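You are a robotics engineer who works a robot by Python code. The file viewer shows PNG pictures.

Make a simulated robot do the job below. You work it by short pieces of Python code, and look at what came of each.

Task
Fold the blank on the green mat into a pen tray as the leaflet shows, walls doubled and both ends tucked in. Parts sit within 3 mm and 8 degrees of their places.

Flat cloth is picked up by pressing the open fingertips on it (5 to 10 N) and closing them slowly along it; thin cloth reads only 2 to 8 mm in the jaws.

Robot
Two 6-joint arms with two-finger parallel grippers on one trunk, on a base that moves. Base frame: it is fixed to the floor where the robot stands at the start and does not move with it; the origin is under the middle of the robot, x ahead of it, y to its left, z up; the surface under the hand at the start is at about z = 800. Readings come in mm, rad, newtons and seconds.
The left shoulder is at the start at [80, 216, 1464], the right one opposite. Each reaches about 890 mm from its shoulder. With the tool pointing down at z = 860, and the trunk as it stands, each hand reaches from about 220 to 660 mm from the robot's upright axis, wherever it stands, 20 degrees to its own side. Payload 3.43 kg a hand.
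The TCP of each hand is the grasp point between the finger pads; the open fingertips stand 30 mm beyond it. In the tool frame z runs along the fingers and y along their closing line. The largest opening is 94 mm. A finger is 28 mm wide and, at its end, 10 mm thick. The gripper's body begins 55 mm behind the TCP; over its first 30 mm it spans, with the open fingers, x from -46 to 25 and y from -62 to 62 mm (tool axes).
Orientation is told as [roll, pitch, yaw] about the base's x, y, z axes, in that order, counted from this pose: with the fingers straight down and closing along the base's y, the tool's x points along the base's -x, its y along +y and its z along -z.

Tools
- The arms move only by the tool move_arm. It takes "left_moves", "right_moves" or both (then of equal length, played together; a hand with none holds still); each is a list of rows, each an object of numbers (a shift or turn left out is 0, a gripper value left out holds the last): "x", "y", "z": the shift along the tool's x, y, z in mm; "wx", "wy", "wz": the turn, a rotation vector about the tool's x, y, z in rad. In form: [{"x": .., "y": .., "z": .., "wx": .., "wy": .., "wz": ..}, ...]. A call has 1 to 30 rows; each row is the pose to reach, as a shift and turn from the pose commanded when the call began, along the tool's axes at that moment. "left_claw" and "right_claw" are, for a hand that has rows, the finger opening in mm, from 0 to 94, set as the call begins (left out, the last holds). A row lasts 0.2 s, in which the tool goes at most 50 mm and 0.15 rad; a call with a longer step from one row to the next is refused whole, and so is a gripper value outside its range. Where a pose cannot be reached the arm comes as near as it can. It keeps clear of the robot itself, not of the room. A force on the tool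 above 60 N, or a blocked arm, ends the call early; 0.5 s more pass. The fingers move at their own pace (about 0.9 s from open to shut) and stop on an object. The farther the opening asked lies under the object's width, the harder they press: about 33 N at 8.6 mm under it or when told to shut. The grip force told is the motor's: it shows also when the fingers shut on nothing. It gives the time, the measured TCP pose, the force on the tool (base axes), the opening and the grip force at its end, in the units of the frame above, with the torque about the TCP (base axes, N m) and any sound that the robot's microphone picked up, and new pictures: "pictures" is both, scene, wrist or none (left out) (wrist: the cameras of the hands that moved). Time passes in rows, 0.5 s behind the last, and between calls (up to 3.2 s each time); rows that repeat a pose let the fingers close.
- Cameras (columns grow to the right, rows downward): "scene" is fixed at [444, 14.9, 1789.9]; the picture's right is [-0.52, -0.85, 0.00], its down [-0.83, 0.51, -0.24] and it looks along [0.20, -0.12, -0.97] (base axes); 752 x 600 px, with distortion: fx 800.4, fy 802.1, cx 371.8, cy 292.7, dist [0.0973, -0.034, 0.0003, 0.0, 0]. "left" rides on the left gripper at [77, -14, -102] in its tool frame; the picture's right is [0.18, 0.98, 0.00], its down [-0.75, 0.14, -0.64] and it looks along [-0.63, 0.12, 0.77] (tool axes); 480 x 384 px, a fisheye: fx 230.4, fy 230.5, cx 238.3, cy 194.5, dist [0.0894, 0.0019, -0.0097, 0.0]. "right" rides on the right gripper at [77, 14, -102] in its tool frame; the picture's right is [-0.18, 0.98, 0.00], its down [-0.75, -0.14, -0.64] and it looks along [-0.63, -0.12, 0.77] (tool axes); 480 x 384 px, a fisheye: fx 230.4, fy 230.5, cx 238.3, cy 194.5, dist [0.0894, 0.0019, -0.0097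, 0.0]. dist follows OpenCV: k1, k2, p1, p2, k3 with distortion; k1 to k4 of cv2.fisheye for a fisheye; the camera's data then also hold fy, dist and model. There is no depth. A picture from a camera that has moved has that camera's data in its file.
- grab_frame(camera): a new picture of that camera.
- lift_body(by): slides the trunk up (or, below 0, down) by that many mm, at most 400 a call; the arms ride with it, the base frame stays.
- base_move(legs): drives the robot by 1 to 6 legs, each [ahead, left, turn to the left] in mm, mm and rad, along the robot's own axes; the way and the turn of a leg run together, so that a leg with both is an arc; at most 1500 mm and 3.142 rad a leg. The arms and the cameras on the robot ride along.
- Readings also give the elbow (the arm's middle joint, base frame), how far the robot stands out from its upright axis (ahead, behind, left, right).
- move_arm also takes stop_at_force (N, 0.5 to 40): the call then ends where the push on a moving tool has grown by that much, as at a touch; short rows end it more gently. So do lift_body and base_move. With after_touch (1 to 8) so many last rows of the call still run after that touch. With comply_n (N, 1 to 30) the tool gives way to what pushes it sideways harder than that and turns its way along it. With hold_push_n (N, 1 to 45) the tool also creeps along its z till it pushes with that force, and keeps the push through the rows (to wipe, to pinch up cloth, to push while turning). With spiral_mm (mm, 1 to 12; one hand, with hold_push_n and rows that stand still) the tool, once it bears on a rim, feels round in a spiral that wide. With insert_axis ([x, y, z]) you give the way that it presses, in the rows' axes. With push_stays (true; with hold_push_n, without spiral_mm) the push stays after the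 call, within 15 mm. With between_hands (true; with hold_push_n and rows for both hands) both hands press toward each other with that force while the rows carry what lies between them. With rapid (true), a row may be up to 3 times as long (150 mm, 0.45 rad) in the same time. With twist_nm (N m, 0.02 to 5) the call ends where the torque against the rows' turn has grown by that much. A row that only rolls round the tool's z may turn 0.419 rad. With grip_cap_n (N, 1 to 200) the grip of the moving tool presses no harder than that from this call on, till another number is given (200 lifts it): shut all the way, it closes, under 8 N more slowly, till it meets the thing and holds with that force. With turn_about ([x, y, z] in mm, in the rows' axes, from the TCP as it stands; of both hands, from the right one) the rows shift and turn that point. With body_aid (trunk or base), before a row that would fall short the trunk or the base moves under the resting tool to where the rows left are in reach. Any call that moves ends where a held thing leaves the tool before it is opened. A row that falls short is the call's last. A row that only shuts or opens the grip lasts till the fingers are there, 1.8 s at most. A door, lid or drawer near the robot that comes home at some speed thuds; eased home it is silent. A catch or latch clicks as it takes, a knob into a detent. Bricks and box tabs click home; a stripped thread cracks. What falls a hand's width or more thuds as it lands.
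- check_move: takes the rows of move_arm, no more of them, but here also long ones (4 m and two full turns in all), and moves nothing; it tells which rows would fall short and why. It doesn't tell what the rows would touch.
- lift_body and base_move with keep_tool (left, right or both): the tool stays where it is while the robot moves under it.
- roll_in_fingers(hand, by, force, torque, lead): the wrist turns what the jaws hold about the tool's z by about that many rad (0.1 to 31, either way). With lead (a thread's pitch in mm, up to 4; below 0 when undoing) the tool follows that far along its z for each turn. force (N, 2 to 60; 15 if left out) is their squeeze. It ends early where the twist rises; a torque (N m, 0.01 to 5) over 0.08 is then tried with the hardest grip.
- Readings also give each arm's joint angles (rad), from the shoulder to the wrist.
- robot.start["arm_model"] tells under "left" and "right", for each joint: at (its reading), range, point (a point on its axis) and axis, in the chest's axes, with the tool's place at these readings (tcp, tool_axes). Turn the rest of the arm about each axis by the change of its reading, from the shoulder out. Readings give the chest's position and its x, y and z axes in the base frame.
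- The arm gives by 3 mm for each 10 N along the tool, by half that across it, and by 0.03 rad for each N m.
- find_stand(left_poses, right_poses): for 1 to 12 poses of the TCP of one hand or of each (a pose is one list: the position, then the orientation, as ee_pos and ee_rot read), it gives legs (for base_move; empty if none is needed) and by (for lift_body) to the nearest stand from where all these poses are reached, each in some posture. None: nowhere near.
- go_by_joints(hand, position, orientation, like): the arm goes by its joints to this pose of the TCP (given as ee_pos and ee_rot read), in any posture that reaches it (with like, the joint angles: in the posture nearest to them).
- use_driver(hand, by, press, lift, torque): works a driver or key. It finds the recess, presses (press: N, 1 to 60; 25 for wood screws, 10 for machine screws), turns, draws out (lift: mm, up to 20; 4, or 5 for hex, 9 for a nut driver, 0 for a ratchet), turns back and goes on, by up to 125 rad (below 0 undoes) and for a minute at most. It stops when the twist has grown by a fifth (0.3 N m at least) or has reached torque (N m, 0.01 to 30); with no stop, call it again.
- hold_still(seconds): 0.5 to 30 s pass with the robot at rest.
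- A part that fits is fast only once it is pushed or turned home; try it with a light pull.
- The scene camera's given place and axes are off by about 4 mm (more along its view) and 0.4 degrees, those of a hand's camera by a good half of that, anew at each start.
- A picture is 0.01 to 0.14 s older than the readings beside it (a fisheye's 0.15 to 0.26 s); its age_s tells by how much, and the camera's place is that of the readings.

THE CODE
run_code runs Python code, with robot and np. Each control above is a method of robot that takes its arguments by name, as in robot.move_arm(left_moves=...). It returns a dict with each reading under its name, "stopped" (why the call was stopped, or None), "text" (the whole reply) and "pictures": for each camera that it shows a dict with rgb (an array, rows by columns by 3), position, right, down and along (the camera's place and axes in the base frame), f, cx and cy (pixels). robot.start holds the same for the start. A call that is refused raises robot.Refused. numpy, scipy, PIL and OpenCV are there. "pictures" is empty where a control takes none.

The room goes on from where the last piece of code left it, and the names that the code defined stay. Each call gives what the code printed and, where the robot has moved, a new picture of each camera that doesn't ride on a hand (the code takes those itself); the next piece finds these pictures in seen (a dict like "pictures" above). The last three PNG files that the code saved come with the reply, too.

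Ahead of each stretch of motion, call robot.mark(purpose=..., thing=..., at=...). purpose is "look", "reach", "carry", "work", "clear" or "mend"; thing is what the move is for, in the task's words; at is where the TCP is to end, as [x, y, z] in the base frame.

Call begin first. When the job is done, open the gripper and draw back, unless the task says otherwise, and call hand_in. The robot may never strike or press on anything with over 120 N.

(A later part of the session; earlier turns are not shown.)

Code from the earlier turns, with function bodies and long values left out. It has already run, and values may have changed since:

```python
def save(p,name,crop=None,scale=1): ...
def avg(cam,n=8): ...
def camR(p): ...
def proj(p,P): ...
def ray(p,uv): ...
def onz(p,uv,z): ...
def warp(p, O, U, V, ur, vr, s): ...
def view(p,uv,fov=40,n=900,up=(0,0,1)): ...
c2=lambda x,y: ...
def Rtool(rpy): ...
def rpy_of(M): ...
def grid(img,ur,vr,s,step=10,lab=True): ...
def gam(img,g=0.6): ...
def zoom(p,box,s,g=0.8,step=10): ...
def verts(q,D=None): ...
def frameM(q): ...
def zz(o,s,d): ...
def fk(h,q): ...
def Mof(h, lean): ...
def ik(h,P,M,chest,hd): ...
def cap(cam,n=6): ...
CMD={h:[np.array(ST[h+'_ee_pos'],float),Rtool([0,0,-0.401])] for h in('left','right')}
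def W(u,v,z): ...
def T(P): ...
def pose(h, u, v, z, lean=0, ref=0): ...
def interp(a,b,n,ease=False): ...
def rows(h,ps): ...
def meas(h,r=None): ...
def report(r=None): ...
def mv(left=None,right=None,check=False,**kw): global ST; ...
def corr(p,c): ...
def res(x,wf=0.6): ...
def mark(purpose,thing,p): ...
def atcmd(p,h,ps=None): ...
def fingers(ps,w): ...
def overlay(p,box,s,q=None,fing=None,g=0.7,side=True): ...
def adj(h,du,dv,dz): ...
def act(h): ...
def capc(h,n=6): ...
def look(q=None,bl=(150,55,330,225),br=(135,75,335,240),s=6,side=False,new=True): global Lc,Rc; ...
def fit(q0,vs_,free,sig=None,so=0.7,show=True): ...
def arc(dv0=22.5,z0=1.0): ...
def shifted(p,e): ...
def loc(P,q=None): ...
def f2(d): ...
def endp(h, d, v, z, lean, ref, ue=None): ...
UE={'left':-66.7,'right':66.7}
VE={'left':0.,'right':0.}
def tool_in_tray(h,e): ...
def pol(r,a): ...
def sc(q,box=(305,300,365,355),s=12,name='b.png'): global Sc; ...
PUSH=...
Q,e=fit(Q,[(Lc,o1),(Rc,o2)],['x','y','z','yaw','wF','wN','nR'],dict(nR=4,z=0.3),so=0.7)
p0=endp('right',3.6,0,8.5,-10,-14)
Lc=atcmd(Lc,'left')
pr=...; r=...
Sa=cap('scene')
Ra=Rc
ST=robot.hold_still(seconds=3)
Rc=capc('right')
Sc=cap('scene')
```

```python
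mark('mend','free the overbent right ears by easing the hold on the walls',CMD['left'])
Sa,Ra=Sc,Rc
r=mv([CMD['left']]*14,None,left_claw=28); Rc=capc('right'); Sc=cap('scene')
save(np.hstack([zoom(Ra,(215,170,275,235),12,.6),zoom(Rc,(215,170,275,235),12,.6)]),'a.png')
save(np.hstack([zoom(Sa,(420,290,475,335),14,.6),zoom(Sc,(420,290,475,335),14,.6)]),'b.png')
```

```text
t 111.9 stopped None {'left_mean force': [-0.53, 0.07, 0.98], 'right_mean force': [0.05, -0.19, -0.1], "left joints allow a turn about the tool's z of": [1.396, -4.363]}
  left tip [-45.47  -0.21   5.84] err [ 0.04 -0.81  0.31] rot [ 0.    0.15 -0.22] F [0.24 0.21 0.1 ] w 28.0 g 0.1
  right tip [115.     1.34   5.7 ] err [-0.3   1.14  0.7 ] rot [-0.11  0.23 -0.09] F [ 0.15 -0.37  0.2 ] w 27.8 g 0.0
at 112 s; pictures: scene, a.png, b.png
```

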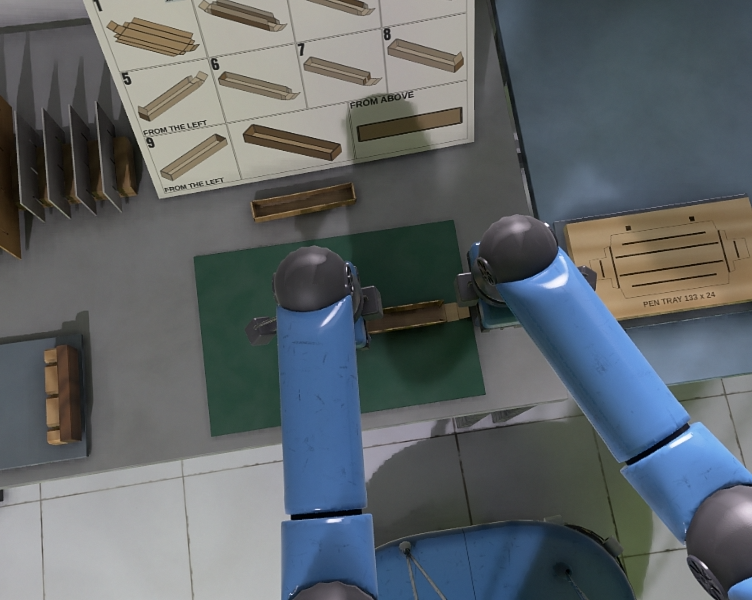

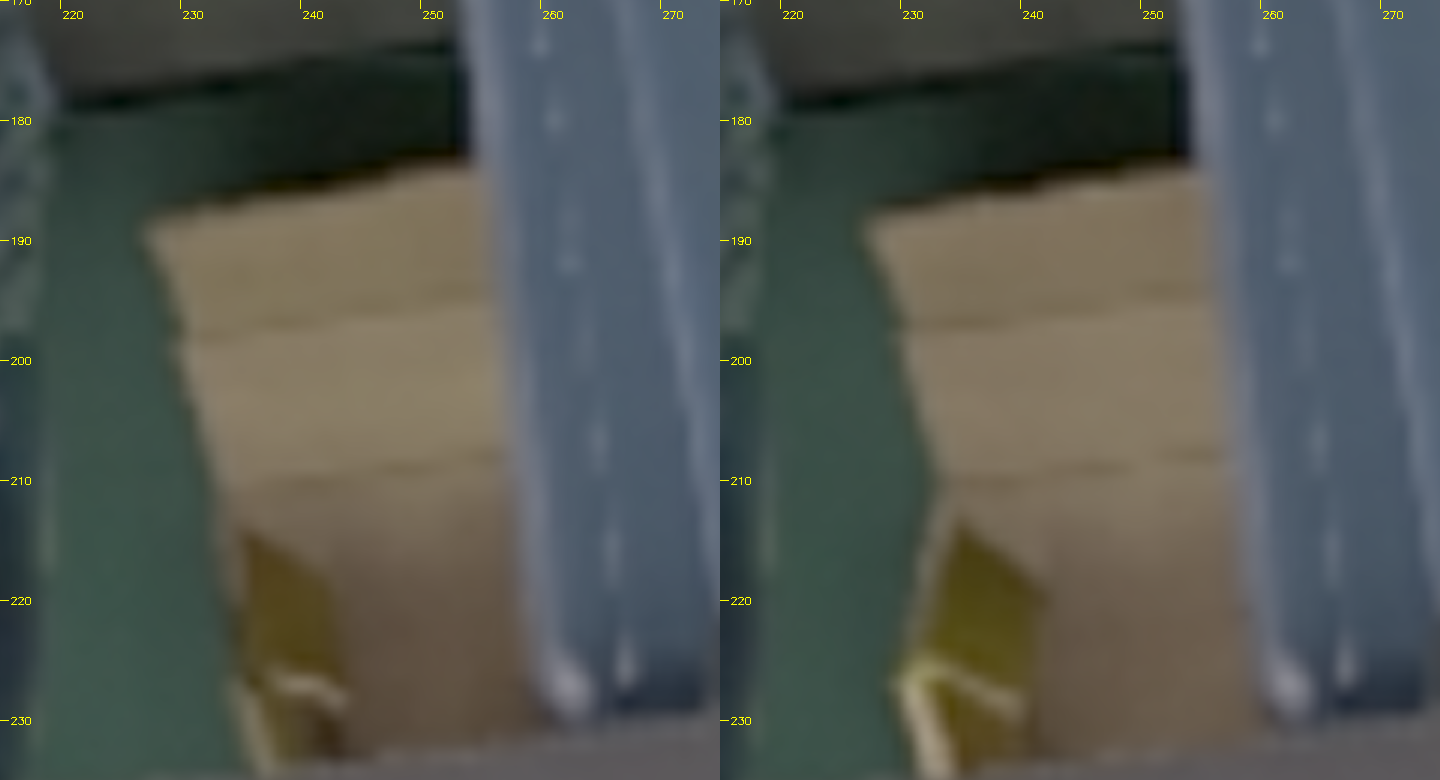

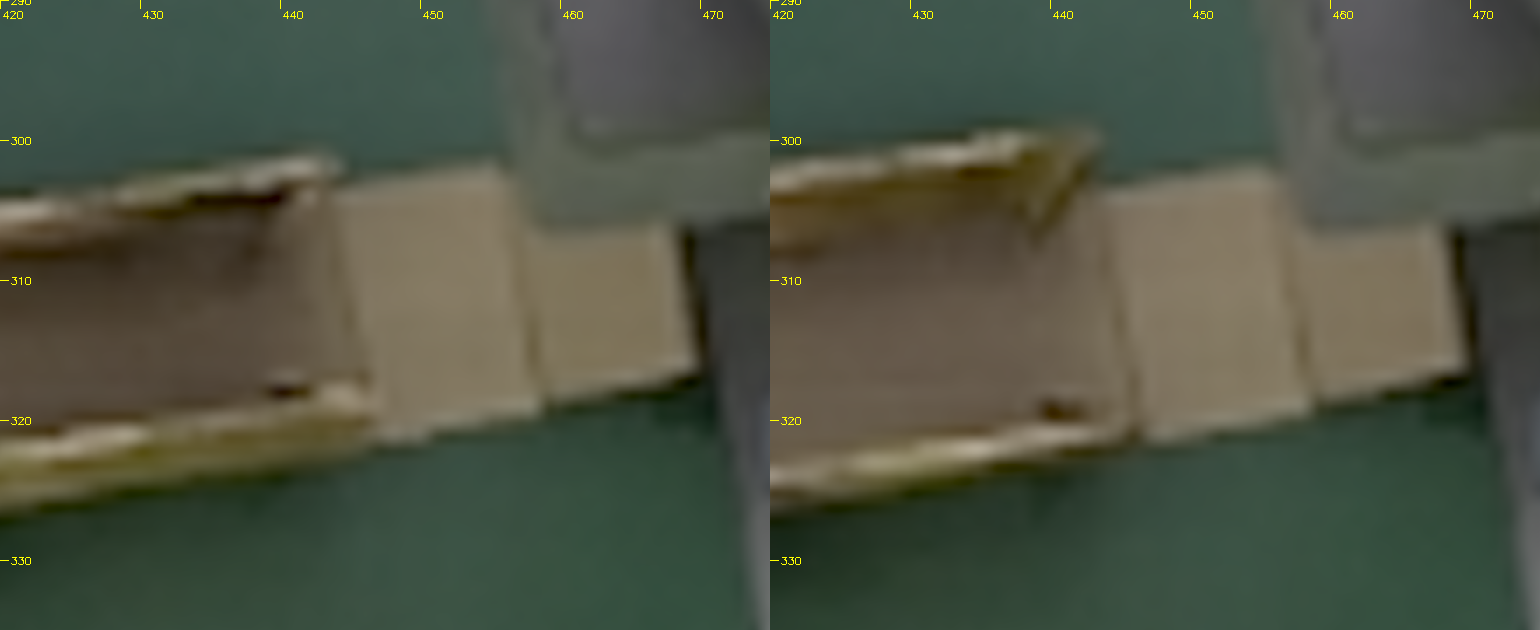

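```python
adj('right',-0.3,0.5,0.2)
pr=[endp('right',d,v,z,l,14) for d,v,z,l in((63,0,9,0),(59,0,18,0),(48,-3,24,0),(32,-9,25,1),(14,-15,25,3),(-2,-19,24,4),(-10,-20,22,5),(-12.5,-20,20,5))]
mark('mend','turn the overbent right ears back to square',pr[-1])
mv([CMD['left']]*9,pr+[endp('right',-12.5,-23,3,5,14)],check=True)
r=mv([CMD['left']]*8,pr,left_claw=24.6)
Rc=capc('right',10); Lc=capc('left')
Q.update(eFR=128,eNR=150,nR=12)
save(overlay(Rc,(160,80,240,175),10,Q,fingers(CMD['right'],28),g=.55),'a.png')
```

```text
every row is in reach
t 113.8 stopped None {"left joints allow a turn about the tool's z of": [1.396, -4.363], "right joints allow a turn about the tool's z of": [2.618, -1.92]}
  left tip [-45.42  -0.08   5.84] err [ 0.1  -0.68  0.31] rot [ 0.    0.15 -0.22] F [-0.63 -0.05  0.8 ] w 25.1 g 0.0
  right tip [ 38.99 -21.66  22.91] err [-0.86 -1.86 -1.31] rot [ 0.06 -0.13 -0.03] F [ 0.26  1.19 -0.4 ] w 27.8 g 0.1
at 114 s; pictures: scene, a.png
```

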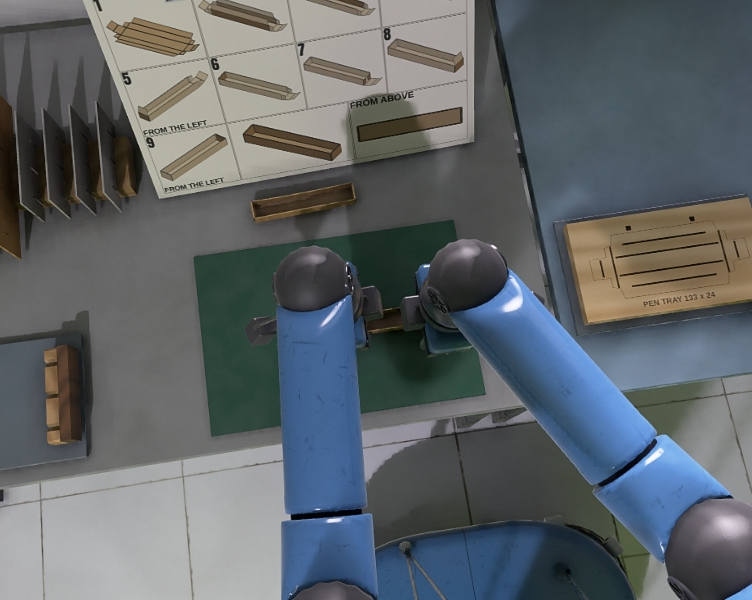

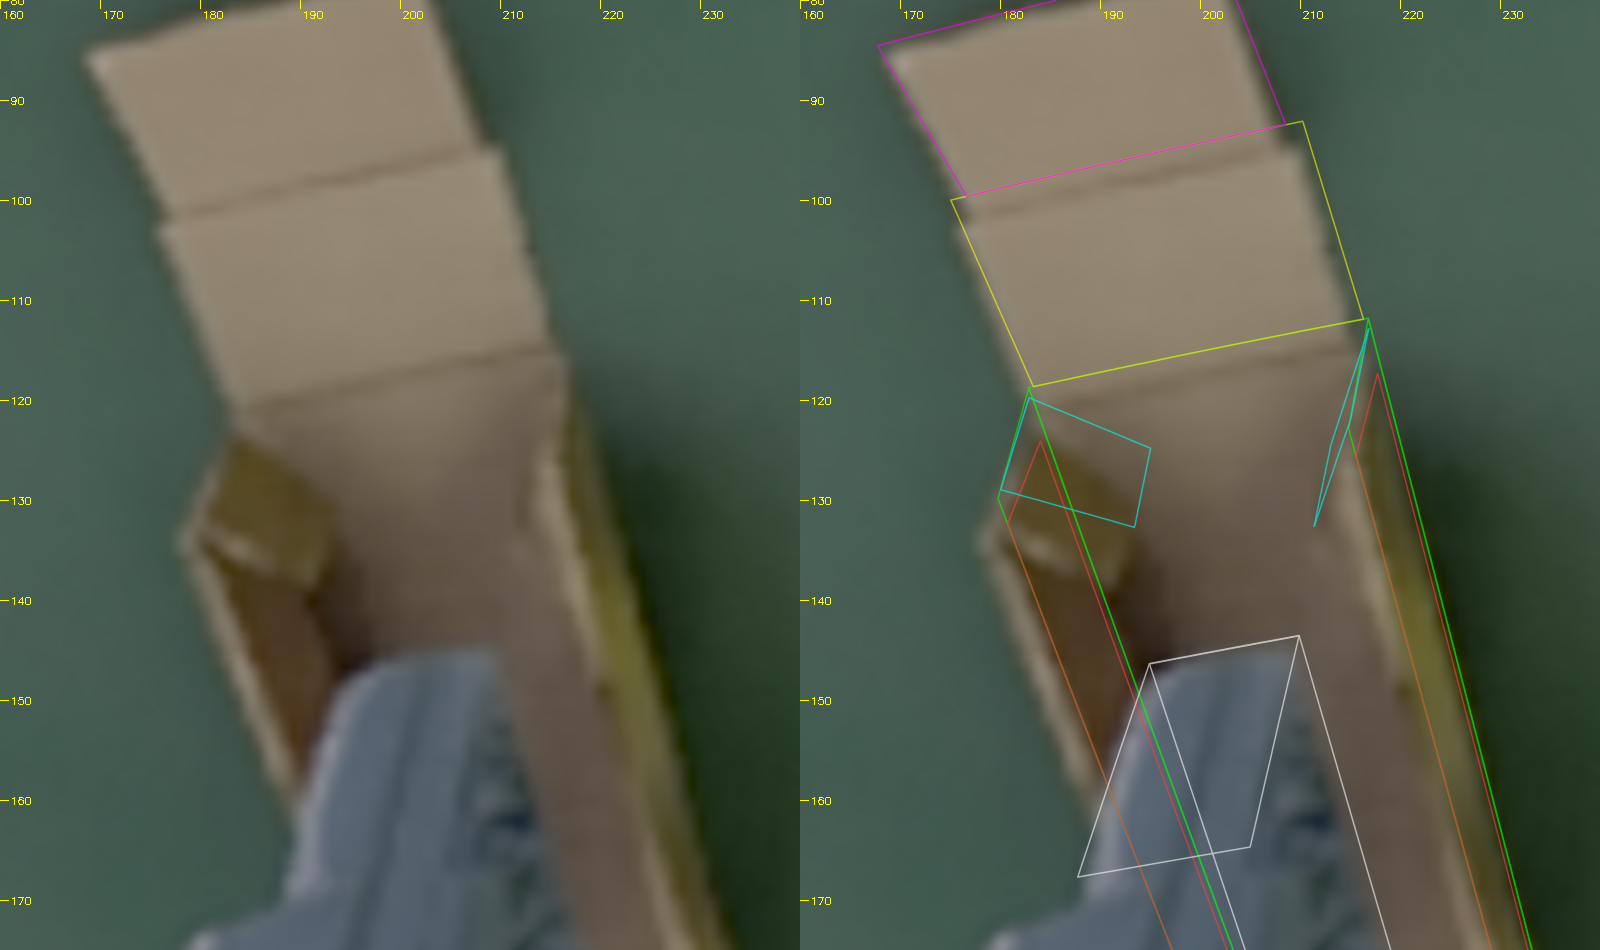

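```python
o2=zz((160,80),10,dict(tFR=(84,55),nFR=(157,225),nNR=(502,147),mFR=(238,413),mNR=(555,348),e1FR=(310,585),e0FR=(338,505),e1NR=(520,545)))
Q,e=fit(Q,[(Rc,o2)],['x','y','wF','eFR','eNR','nR'],dict(wF=2),so=0.2); tool_in_tray('right',e[0])
UE['right']=65.0; VE['right']=0.7
pr=[endp('right',d,p-14,z,5,14) for d,p,z in((-11,-8,17),(-11,-9,12),(-10.6,-9.6,7),(-9.6,-9.8,4.5),(-8.2,-9.7,4),(-7.2,-9,4),(-6.1,-7.8,4),(-4.3,-6.5,4),(-2.2,-5.7,4),(0,-5.5,4),(1.2,-5.5,4),(1.2,-5.5,4),(1.2,-5.5,4),(-3,-5.3,4),(-8,-4.8,4),(-10,-3,4),(-10,-0.5,4))]
r=mv([CMD['left']]*len(pr),pr,left_claw=20,grip_cap_n=2.5)
Rc=capc('right',10)
save(overlay(Rc,(165,95,245,180),10,dict(Q,eNR=90),fingers(CMD['right'],28),g=.55),'a.png')
```

```text
x 606.5+-0.3; y -113.9+-0.3; wF 91.5+-1.5; eFR 144.6+-2.6; eNR 151.6+-2.2; nR 8.1+-1.2
centre [-3.14  1.07  3.04] hand offs [[0.0, -0.0, 0.04]] rms 0.65
outliers []
right inner corner d -37.5 v -20.7 z 22.4
right outer corner d -9.6 v -20.5 z 20.0
t 117.7 stopped None {"left joints allow a turn about the tool's z of": [1.396, -4.363], "right joints allow a turn about the tool's z of": [4.014, -1.92]}
  left tip [-45.19   0.67   5.24] err [ 0.33  0.07 -0.29] rot [ 0.    0.15 -0.22] F [-0.12 -0.48  0.8 ] w 24.2 g 3.5
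  right tip [ 40.8  -15.34   8.71] err [-0.25 -1.54  0.49] rot [ 0.11 -0.13 -0.04] F [-0.06  0.41 -0.4 ] w 27.8 g 0.1
at 118 s; pictures: scene, a.png
```

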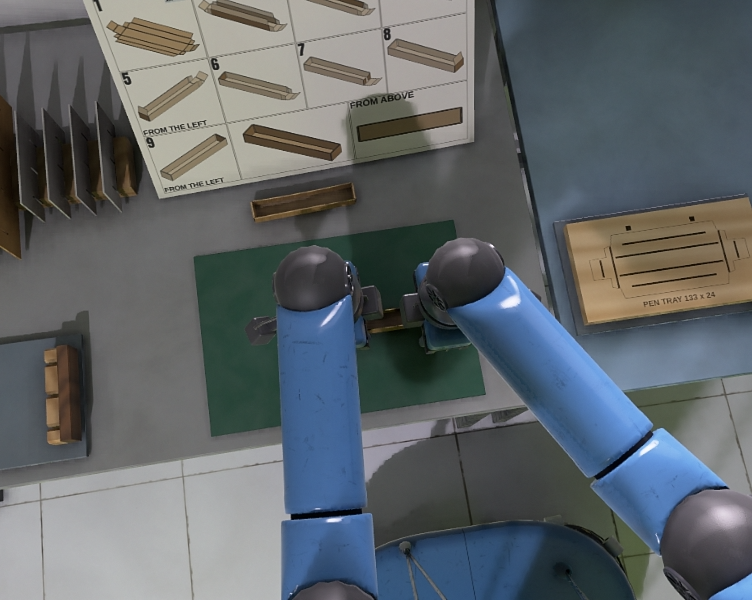

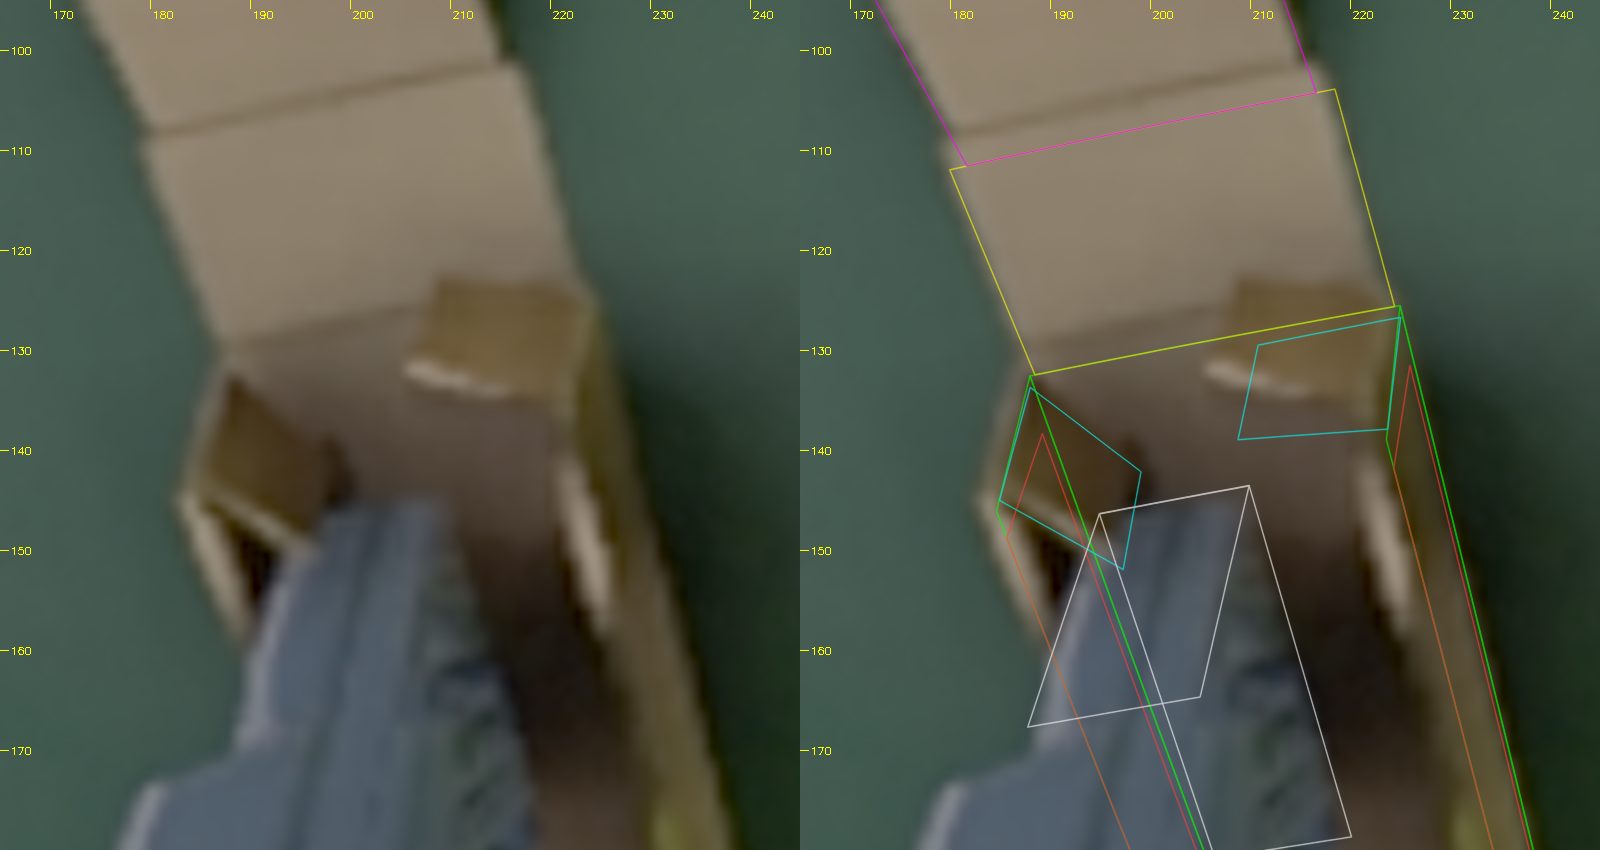

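```python
UE['right']=66.0
pr=[endp('right',d,p-14,z,5,14) for d,p,z in((-8.5,0.6,4),(-7,0.6,4),(-5.5,0,4),(-3.5,-1.2,4),(-1.5,-2,4),(0,-2.3,4),(0,-2.3,4),(-2.5,-2.5,5),(-3.5,-3,11),(-3,-3,18))]
r=mv(None,pr); Ra=capc('right',10)
if not r['stopped']:
    pr=[endp('right',d,v,z,l,-14) for d,v,z,l in((-27,-15,24,4),(-17,-10,25,2),(-6,-5,25,0),(2,-1,23,-2),(5,0,19,-4),(5.5,0,14,-5),(5,0,10,-5))]
    r=mv(None,pr,right_claw=0,grip_cap_n=200)
Rc=capc('right',10)
save(overlay(Ra,(165,95,245,180),10,dict(Q,eNR=90,eFR=90),g=.55),'a.png'); sc(dict(Q,eNR=90,eFR=90),(420,290,475,335),14)
```

```text
t 120.1 stopped None {"right joints allow a turn about the tool's z of": [2.967, -1.92]}
  left tip [-45.22   0.76   5.24] err [ 0.29  0.16 -0.29] rot [ 0.    0.15 -0.22] F [0.32 0.02 0.6 ] w 24.2 g 3.6
  right tip [ 49.31 -16.77  22.21] err [ 0.26 -0.47 -0.01] rot [ 0.11 -0.13 -0.04] F [ 0.16 -0.91  0.6 ] w 27.8 g 0.0
t 121.8 stopped None {"right joints allow a turn about the tool's z of": [4.014, -1.92]}
  left tip [-45.38   0.72   5.23] err [ 0.14  0.12 -0.3 ] rot [ 0.    0.26 -0.22] F [-0.38  0.38  0.5 ] w 24.2 g 2.2
  right tip [86.39 -0.19 14.91] err [ 1.44 -0.89  0.69] rot [-0.23  0.19  0.01] F [-0.84  0.19  0.9 ] w 0.1 g 25.3
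at 122 s; pictures: scene, a.png, b.png
```

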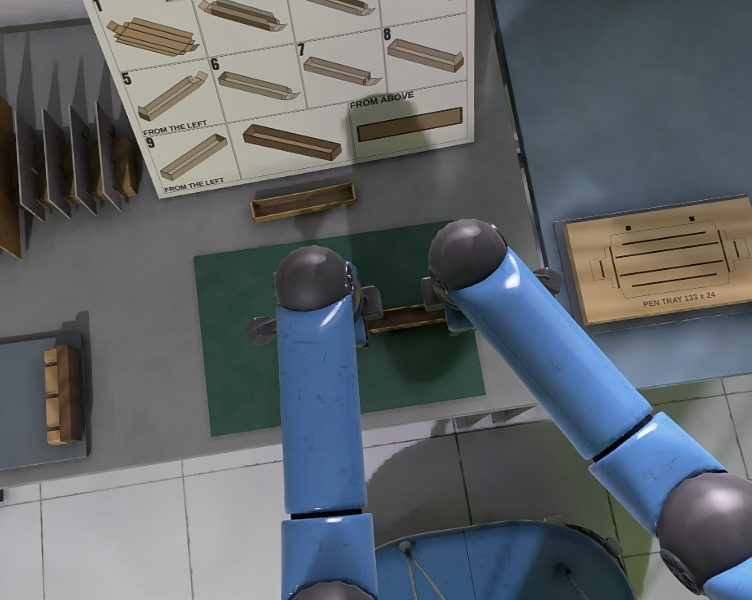

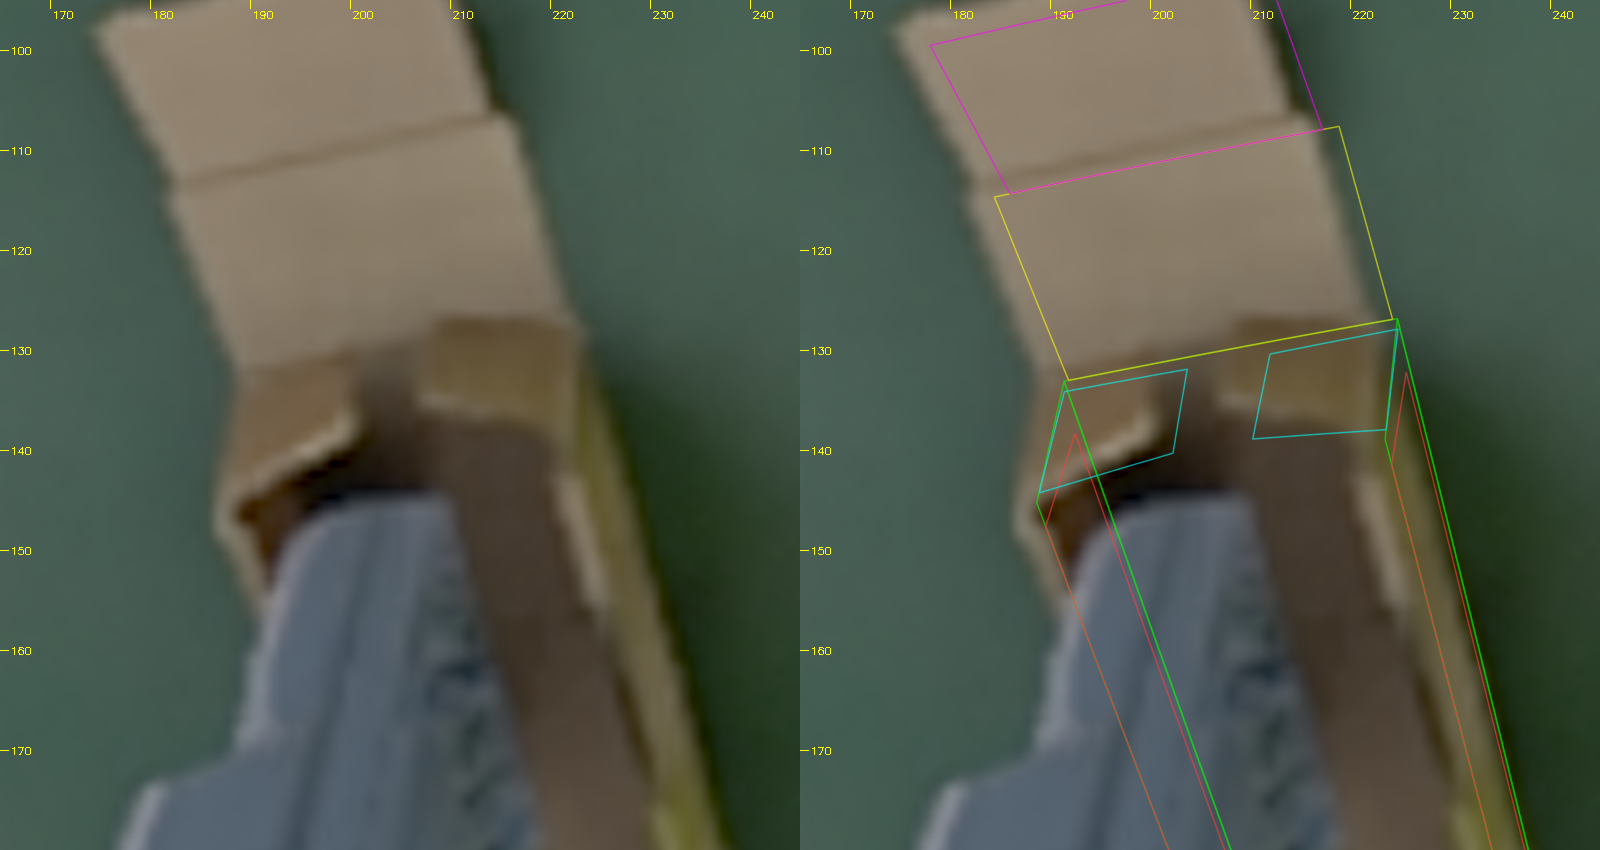

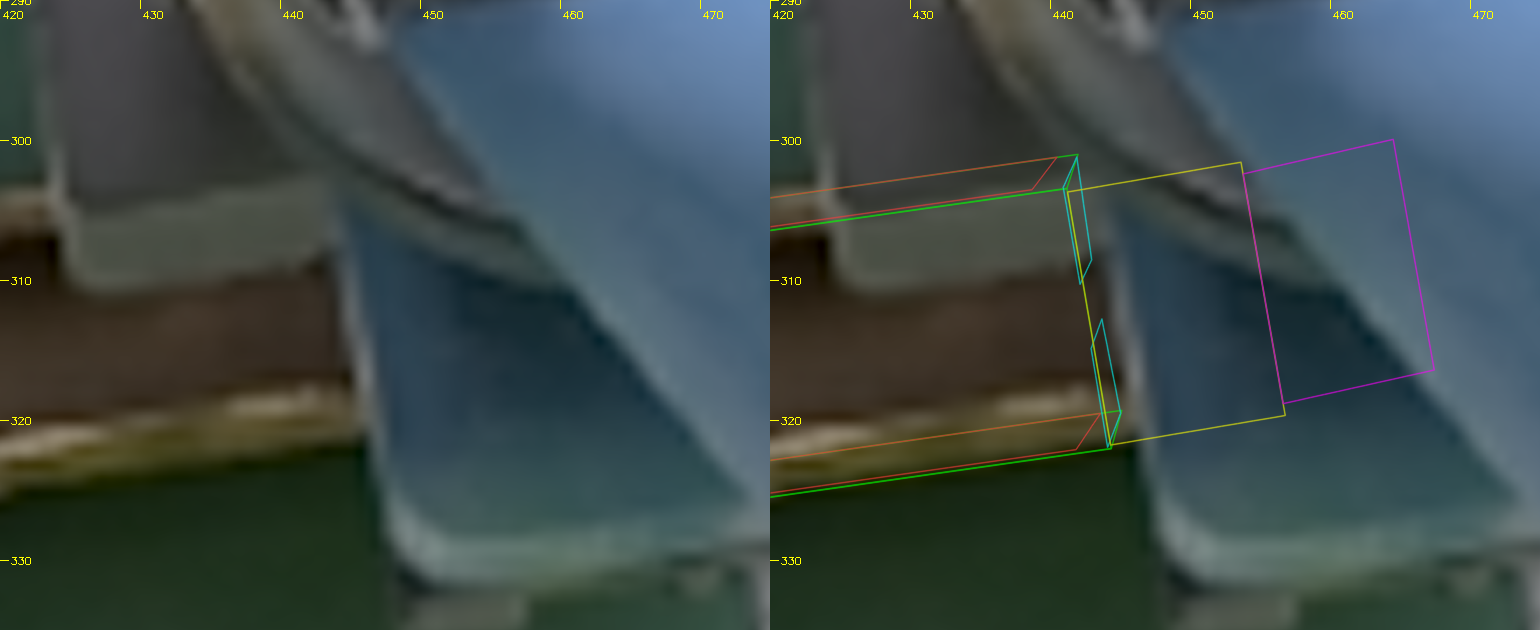

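```python
print(PUSH); report()
Q2=dict(Q); Q2.update(eFR=82,eNR=82)
look(Q2,side=True,s=4)
sc(Q2,(420,290,475,335),12,'c.png')
```

```text
((13, 19, 16), (18, 14, 13), (21, 8, 9), (21, 3, 5), (19, 1.8, 4), (17, 1.8, 4), (15.5, 2.6, 5), (14, 4, 7), (12, 5.5, 9), (9, 7, 10), (5.5, 8, 10), (2.5, 8.7, 10), (0.8, 9.5, 10))
t 121.8 stopped None {"right joints allow a turn about the tool's z of": [4.014, -1.92]}
  left tip [-45.38   0.72   5.23] err [ 0.14  0.12 -0.3 ] rot [ 0.    0.26 -0.22] F [-0.38  0.38  0.5 ] w 24.2 g 2.2
  right tip [86.39 -0.19 14.91] err [ 1.44 -0.89  0.69] rot [-0.23  0.19  0.01] F [-0.84  0.19  0.9 ] w 0.1 g 25.3
cam off [0.27 0.91 0.85] [ 0.24 -0.14  0.57]
at 122 s; pictures: a.png, b.png, c.png
```

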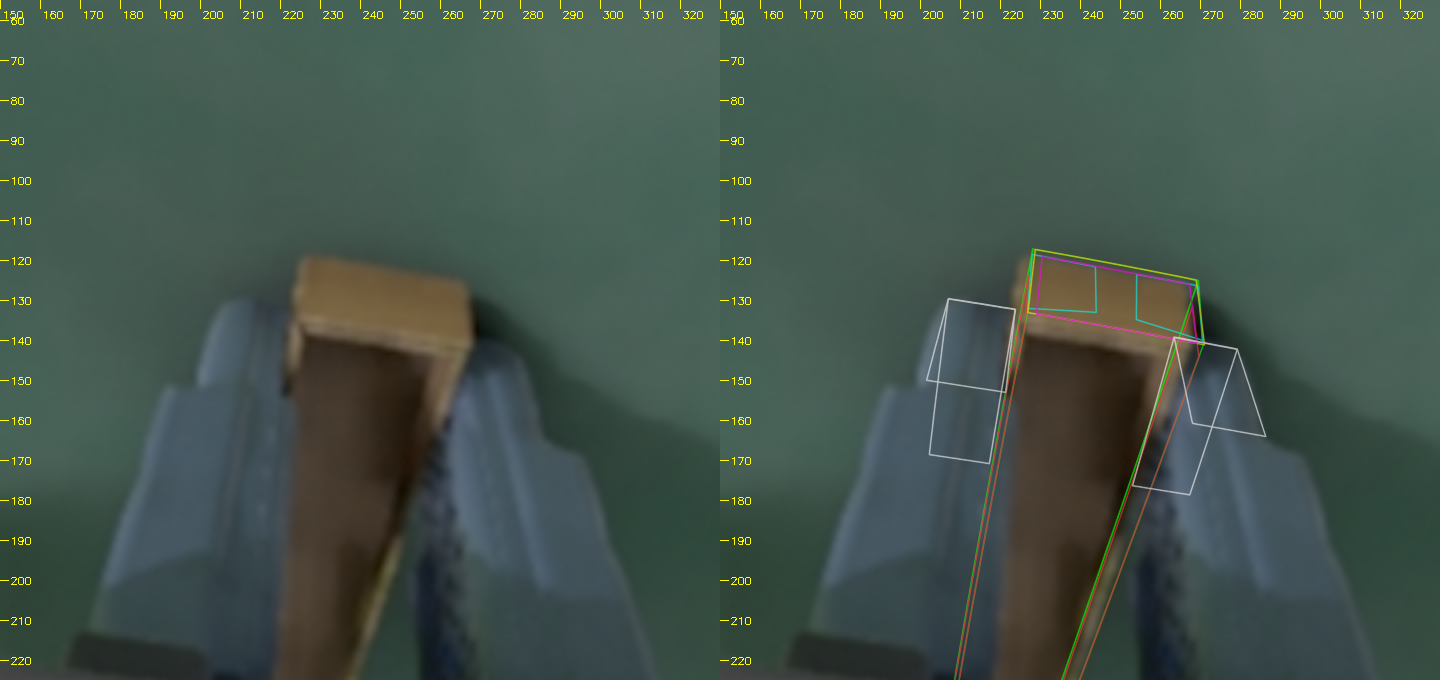

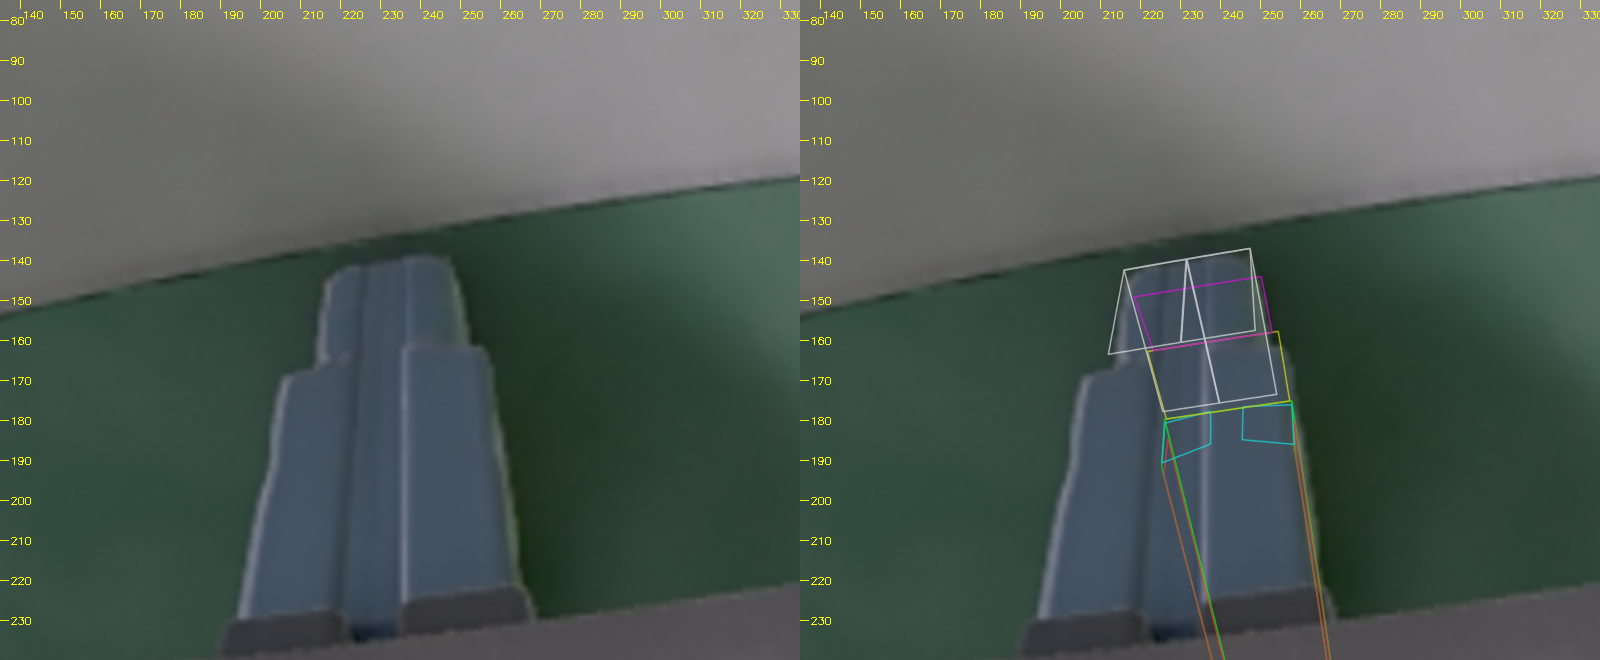

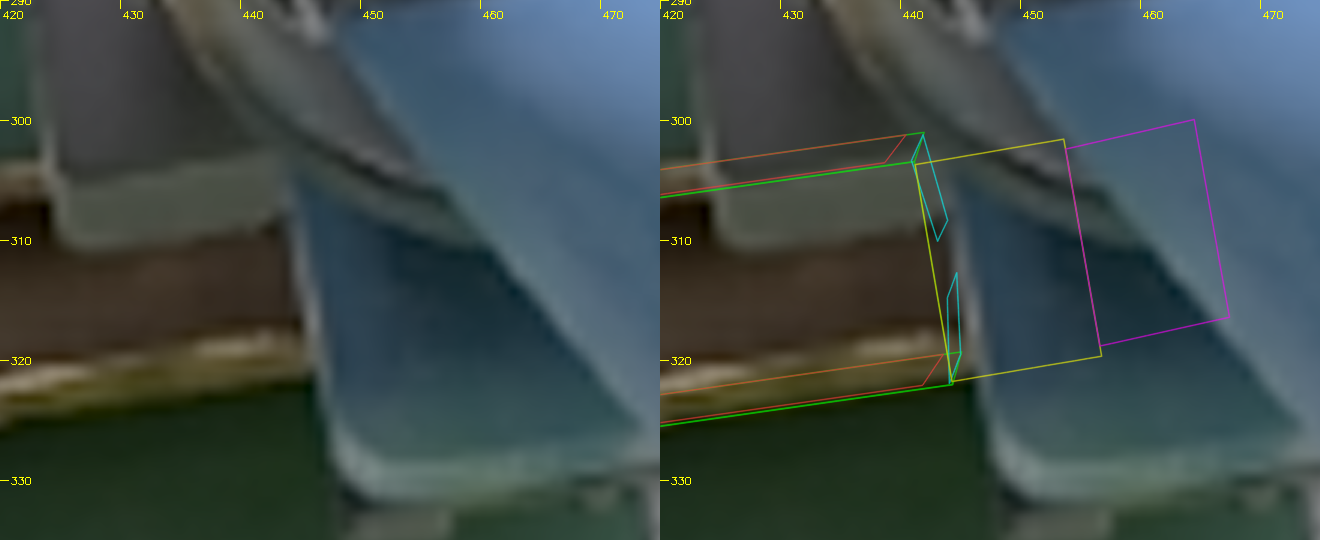

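```python
save(overlay(Lc,(0,0,480,384),2,Q2),'a.png'); save(overlay(Rc,(0,0,480,384),2,Q2),'b.png'); save(overlay(Sc,(280,240,500,380),4,Q2),'c.png')
```

```text
at 122 s; pictures: a.png, b.png, c.png
```

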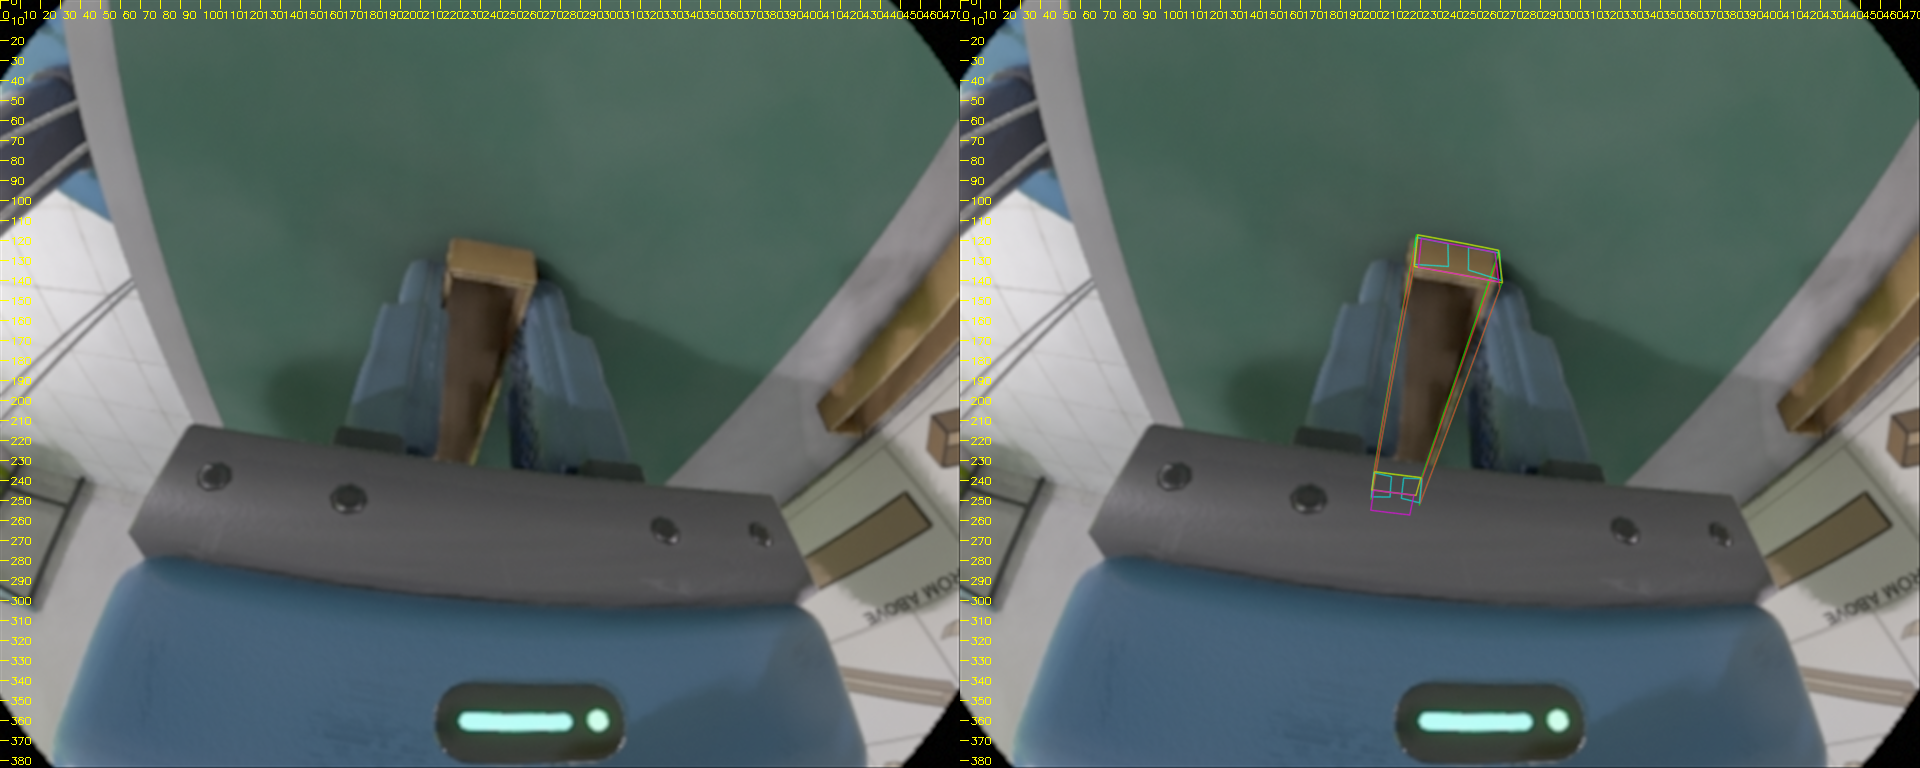

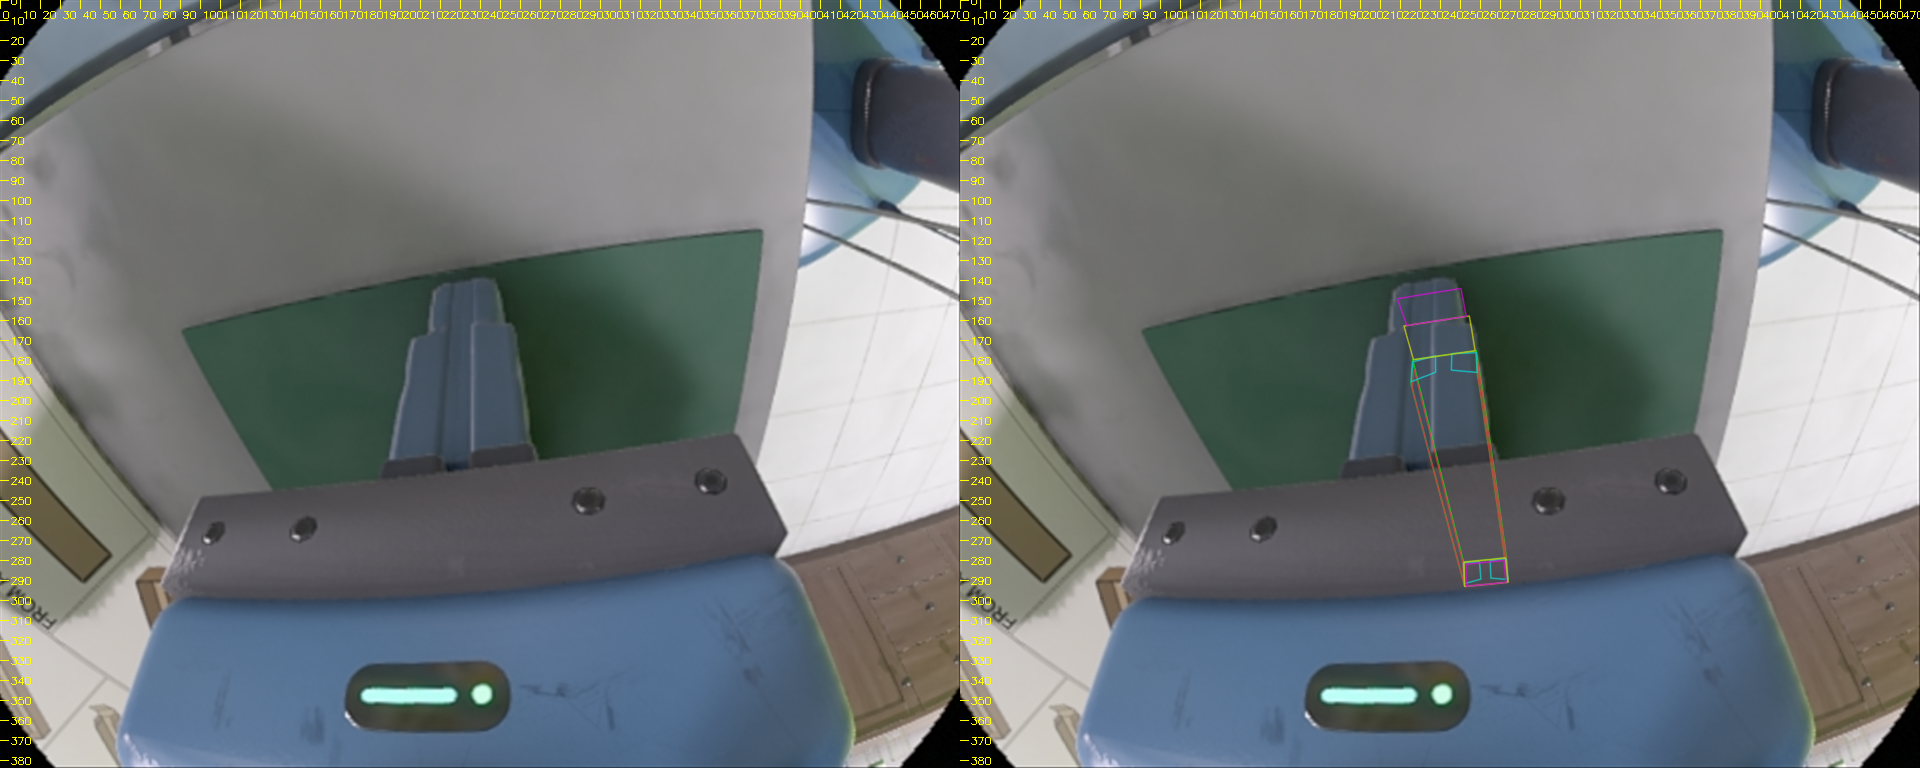

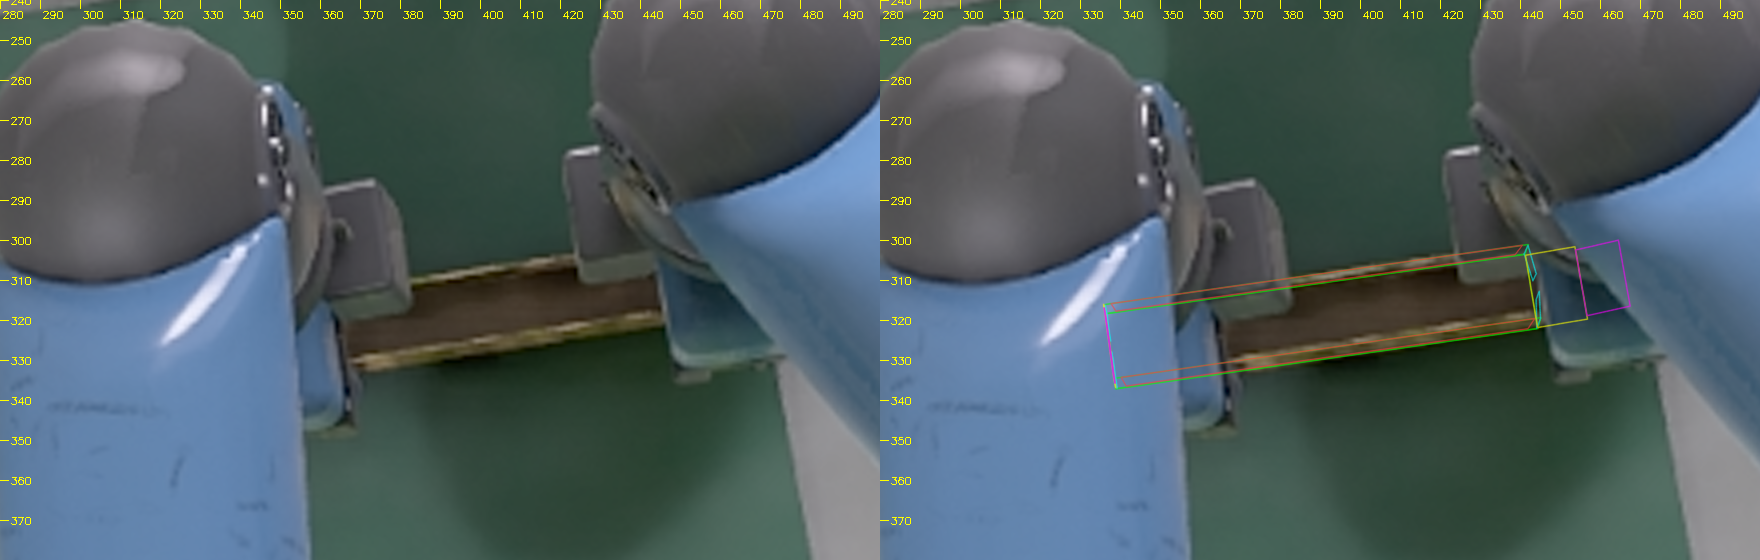

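```python
VE['right']=1.7
def R_(seq,ref=-14,v=0): return [endp('right',d,v,z,l,ref) for d,z,l in seq]
ps=R_([(3,9.5,-3),(1.5,9,-1),(0.3,9,0),(-0.2,9,0),(-0.2,9,0),(2.5,9,0),(6,11,0)])
mark('work','right ears of the blank',ps[3]); mv(None,ps)
ps=R_([(10,12.5,0),(17,14,0),(27,14,0),(33,11,0),(35,6,0)])
mark('reach','right end flap of the blank',ps[-1]); mv(None,ps,right_claw=34)
Q2.update(eFR=90,eNR=90)
look(Q2,br=(180,120,300,240),side=True,s=7)
sc(Q2,(420,290,475,335),12,'c.png')
```

```text
t 123.5 stopped None {"right joints allow a turn about the tool's z of": [4.014, -1.745]}
  left tip [-45.38   0.72   5.23] err [ 0.14  0.12 -0.3 ] rot [ 0.    0.26 -0.22] F [-0.42  0.48  0.1 ] w 24.2 g 3.0
  right tip [86.19  2.11 14.4 ] err [0.19 0.41 0.4 ] rot [-0.06  0.23  0.03] F [-0.61 -0.36  0.4 ] w 0.1 g 25.7
t 125.0 stopped None {"right joints allow a turn about the tool's z of": [4.014, -1.745]}
  left tip [-45.32   0.72   5.24] err [ 0.2   0.12 -0.29] rot [ 0.    0.15 -0.22] F [0.37 0.15 0.6 ] w 24.2 g 3.0
  right tip [114.47   0.82   7.8 ] err [-0.53 -0.88 -1.2 ] rot [-0.06  0.23  0.03] F [-0.38 -0.38  0.1 ] w 34.0 g 0.1
cam off [0.27 0.91 0.75] [-0.81 -1.52 -0.9 ]
at 125 s; pictures: scene, b.png, c.png
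```

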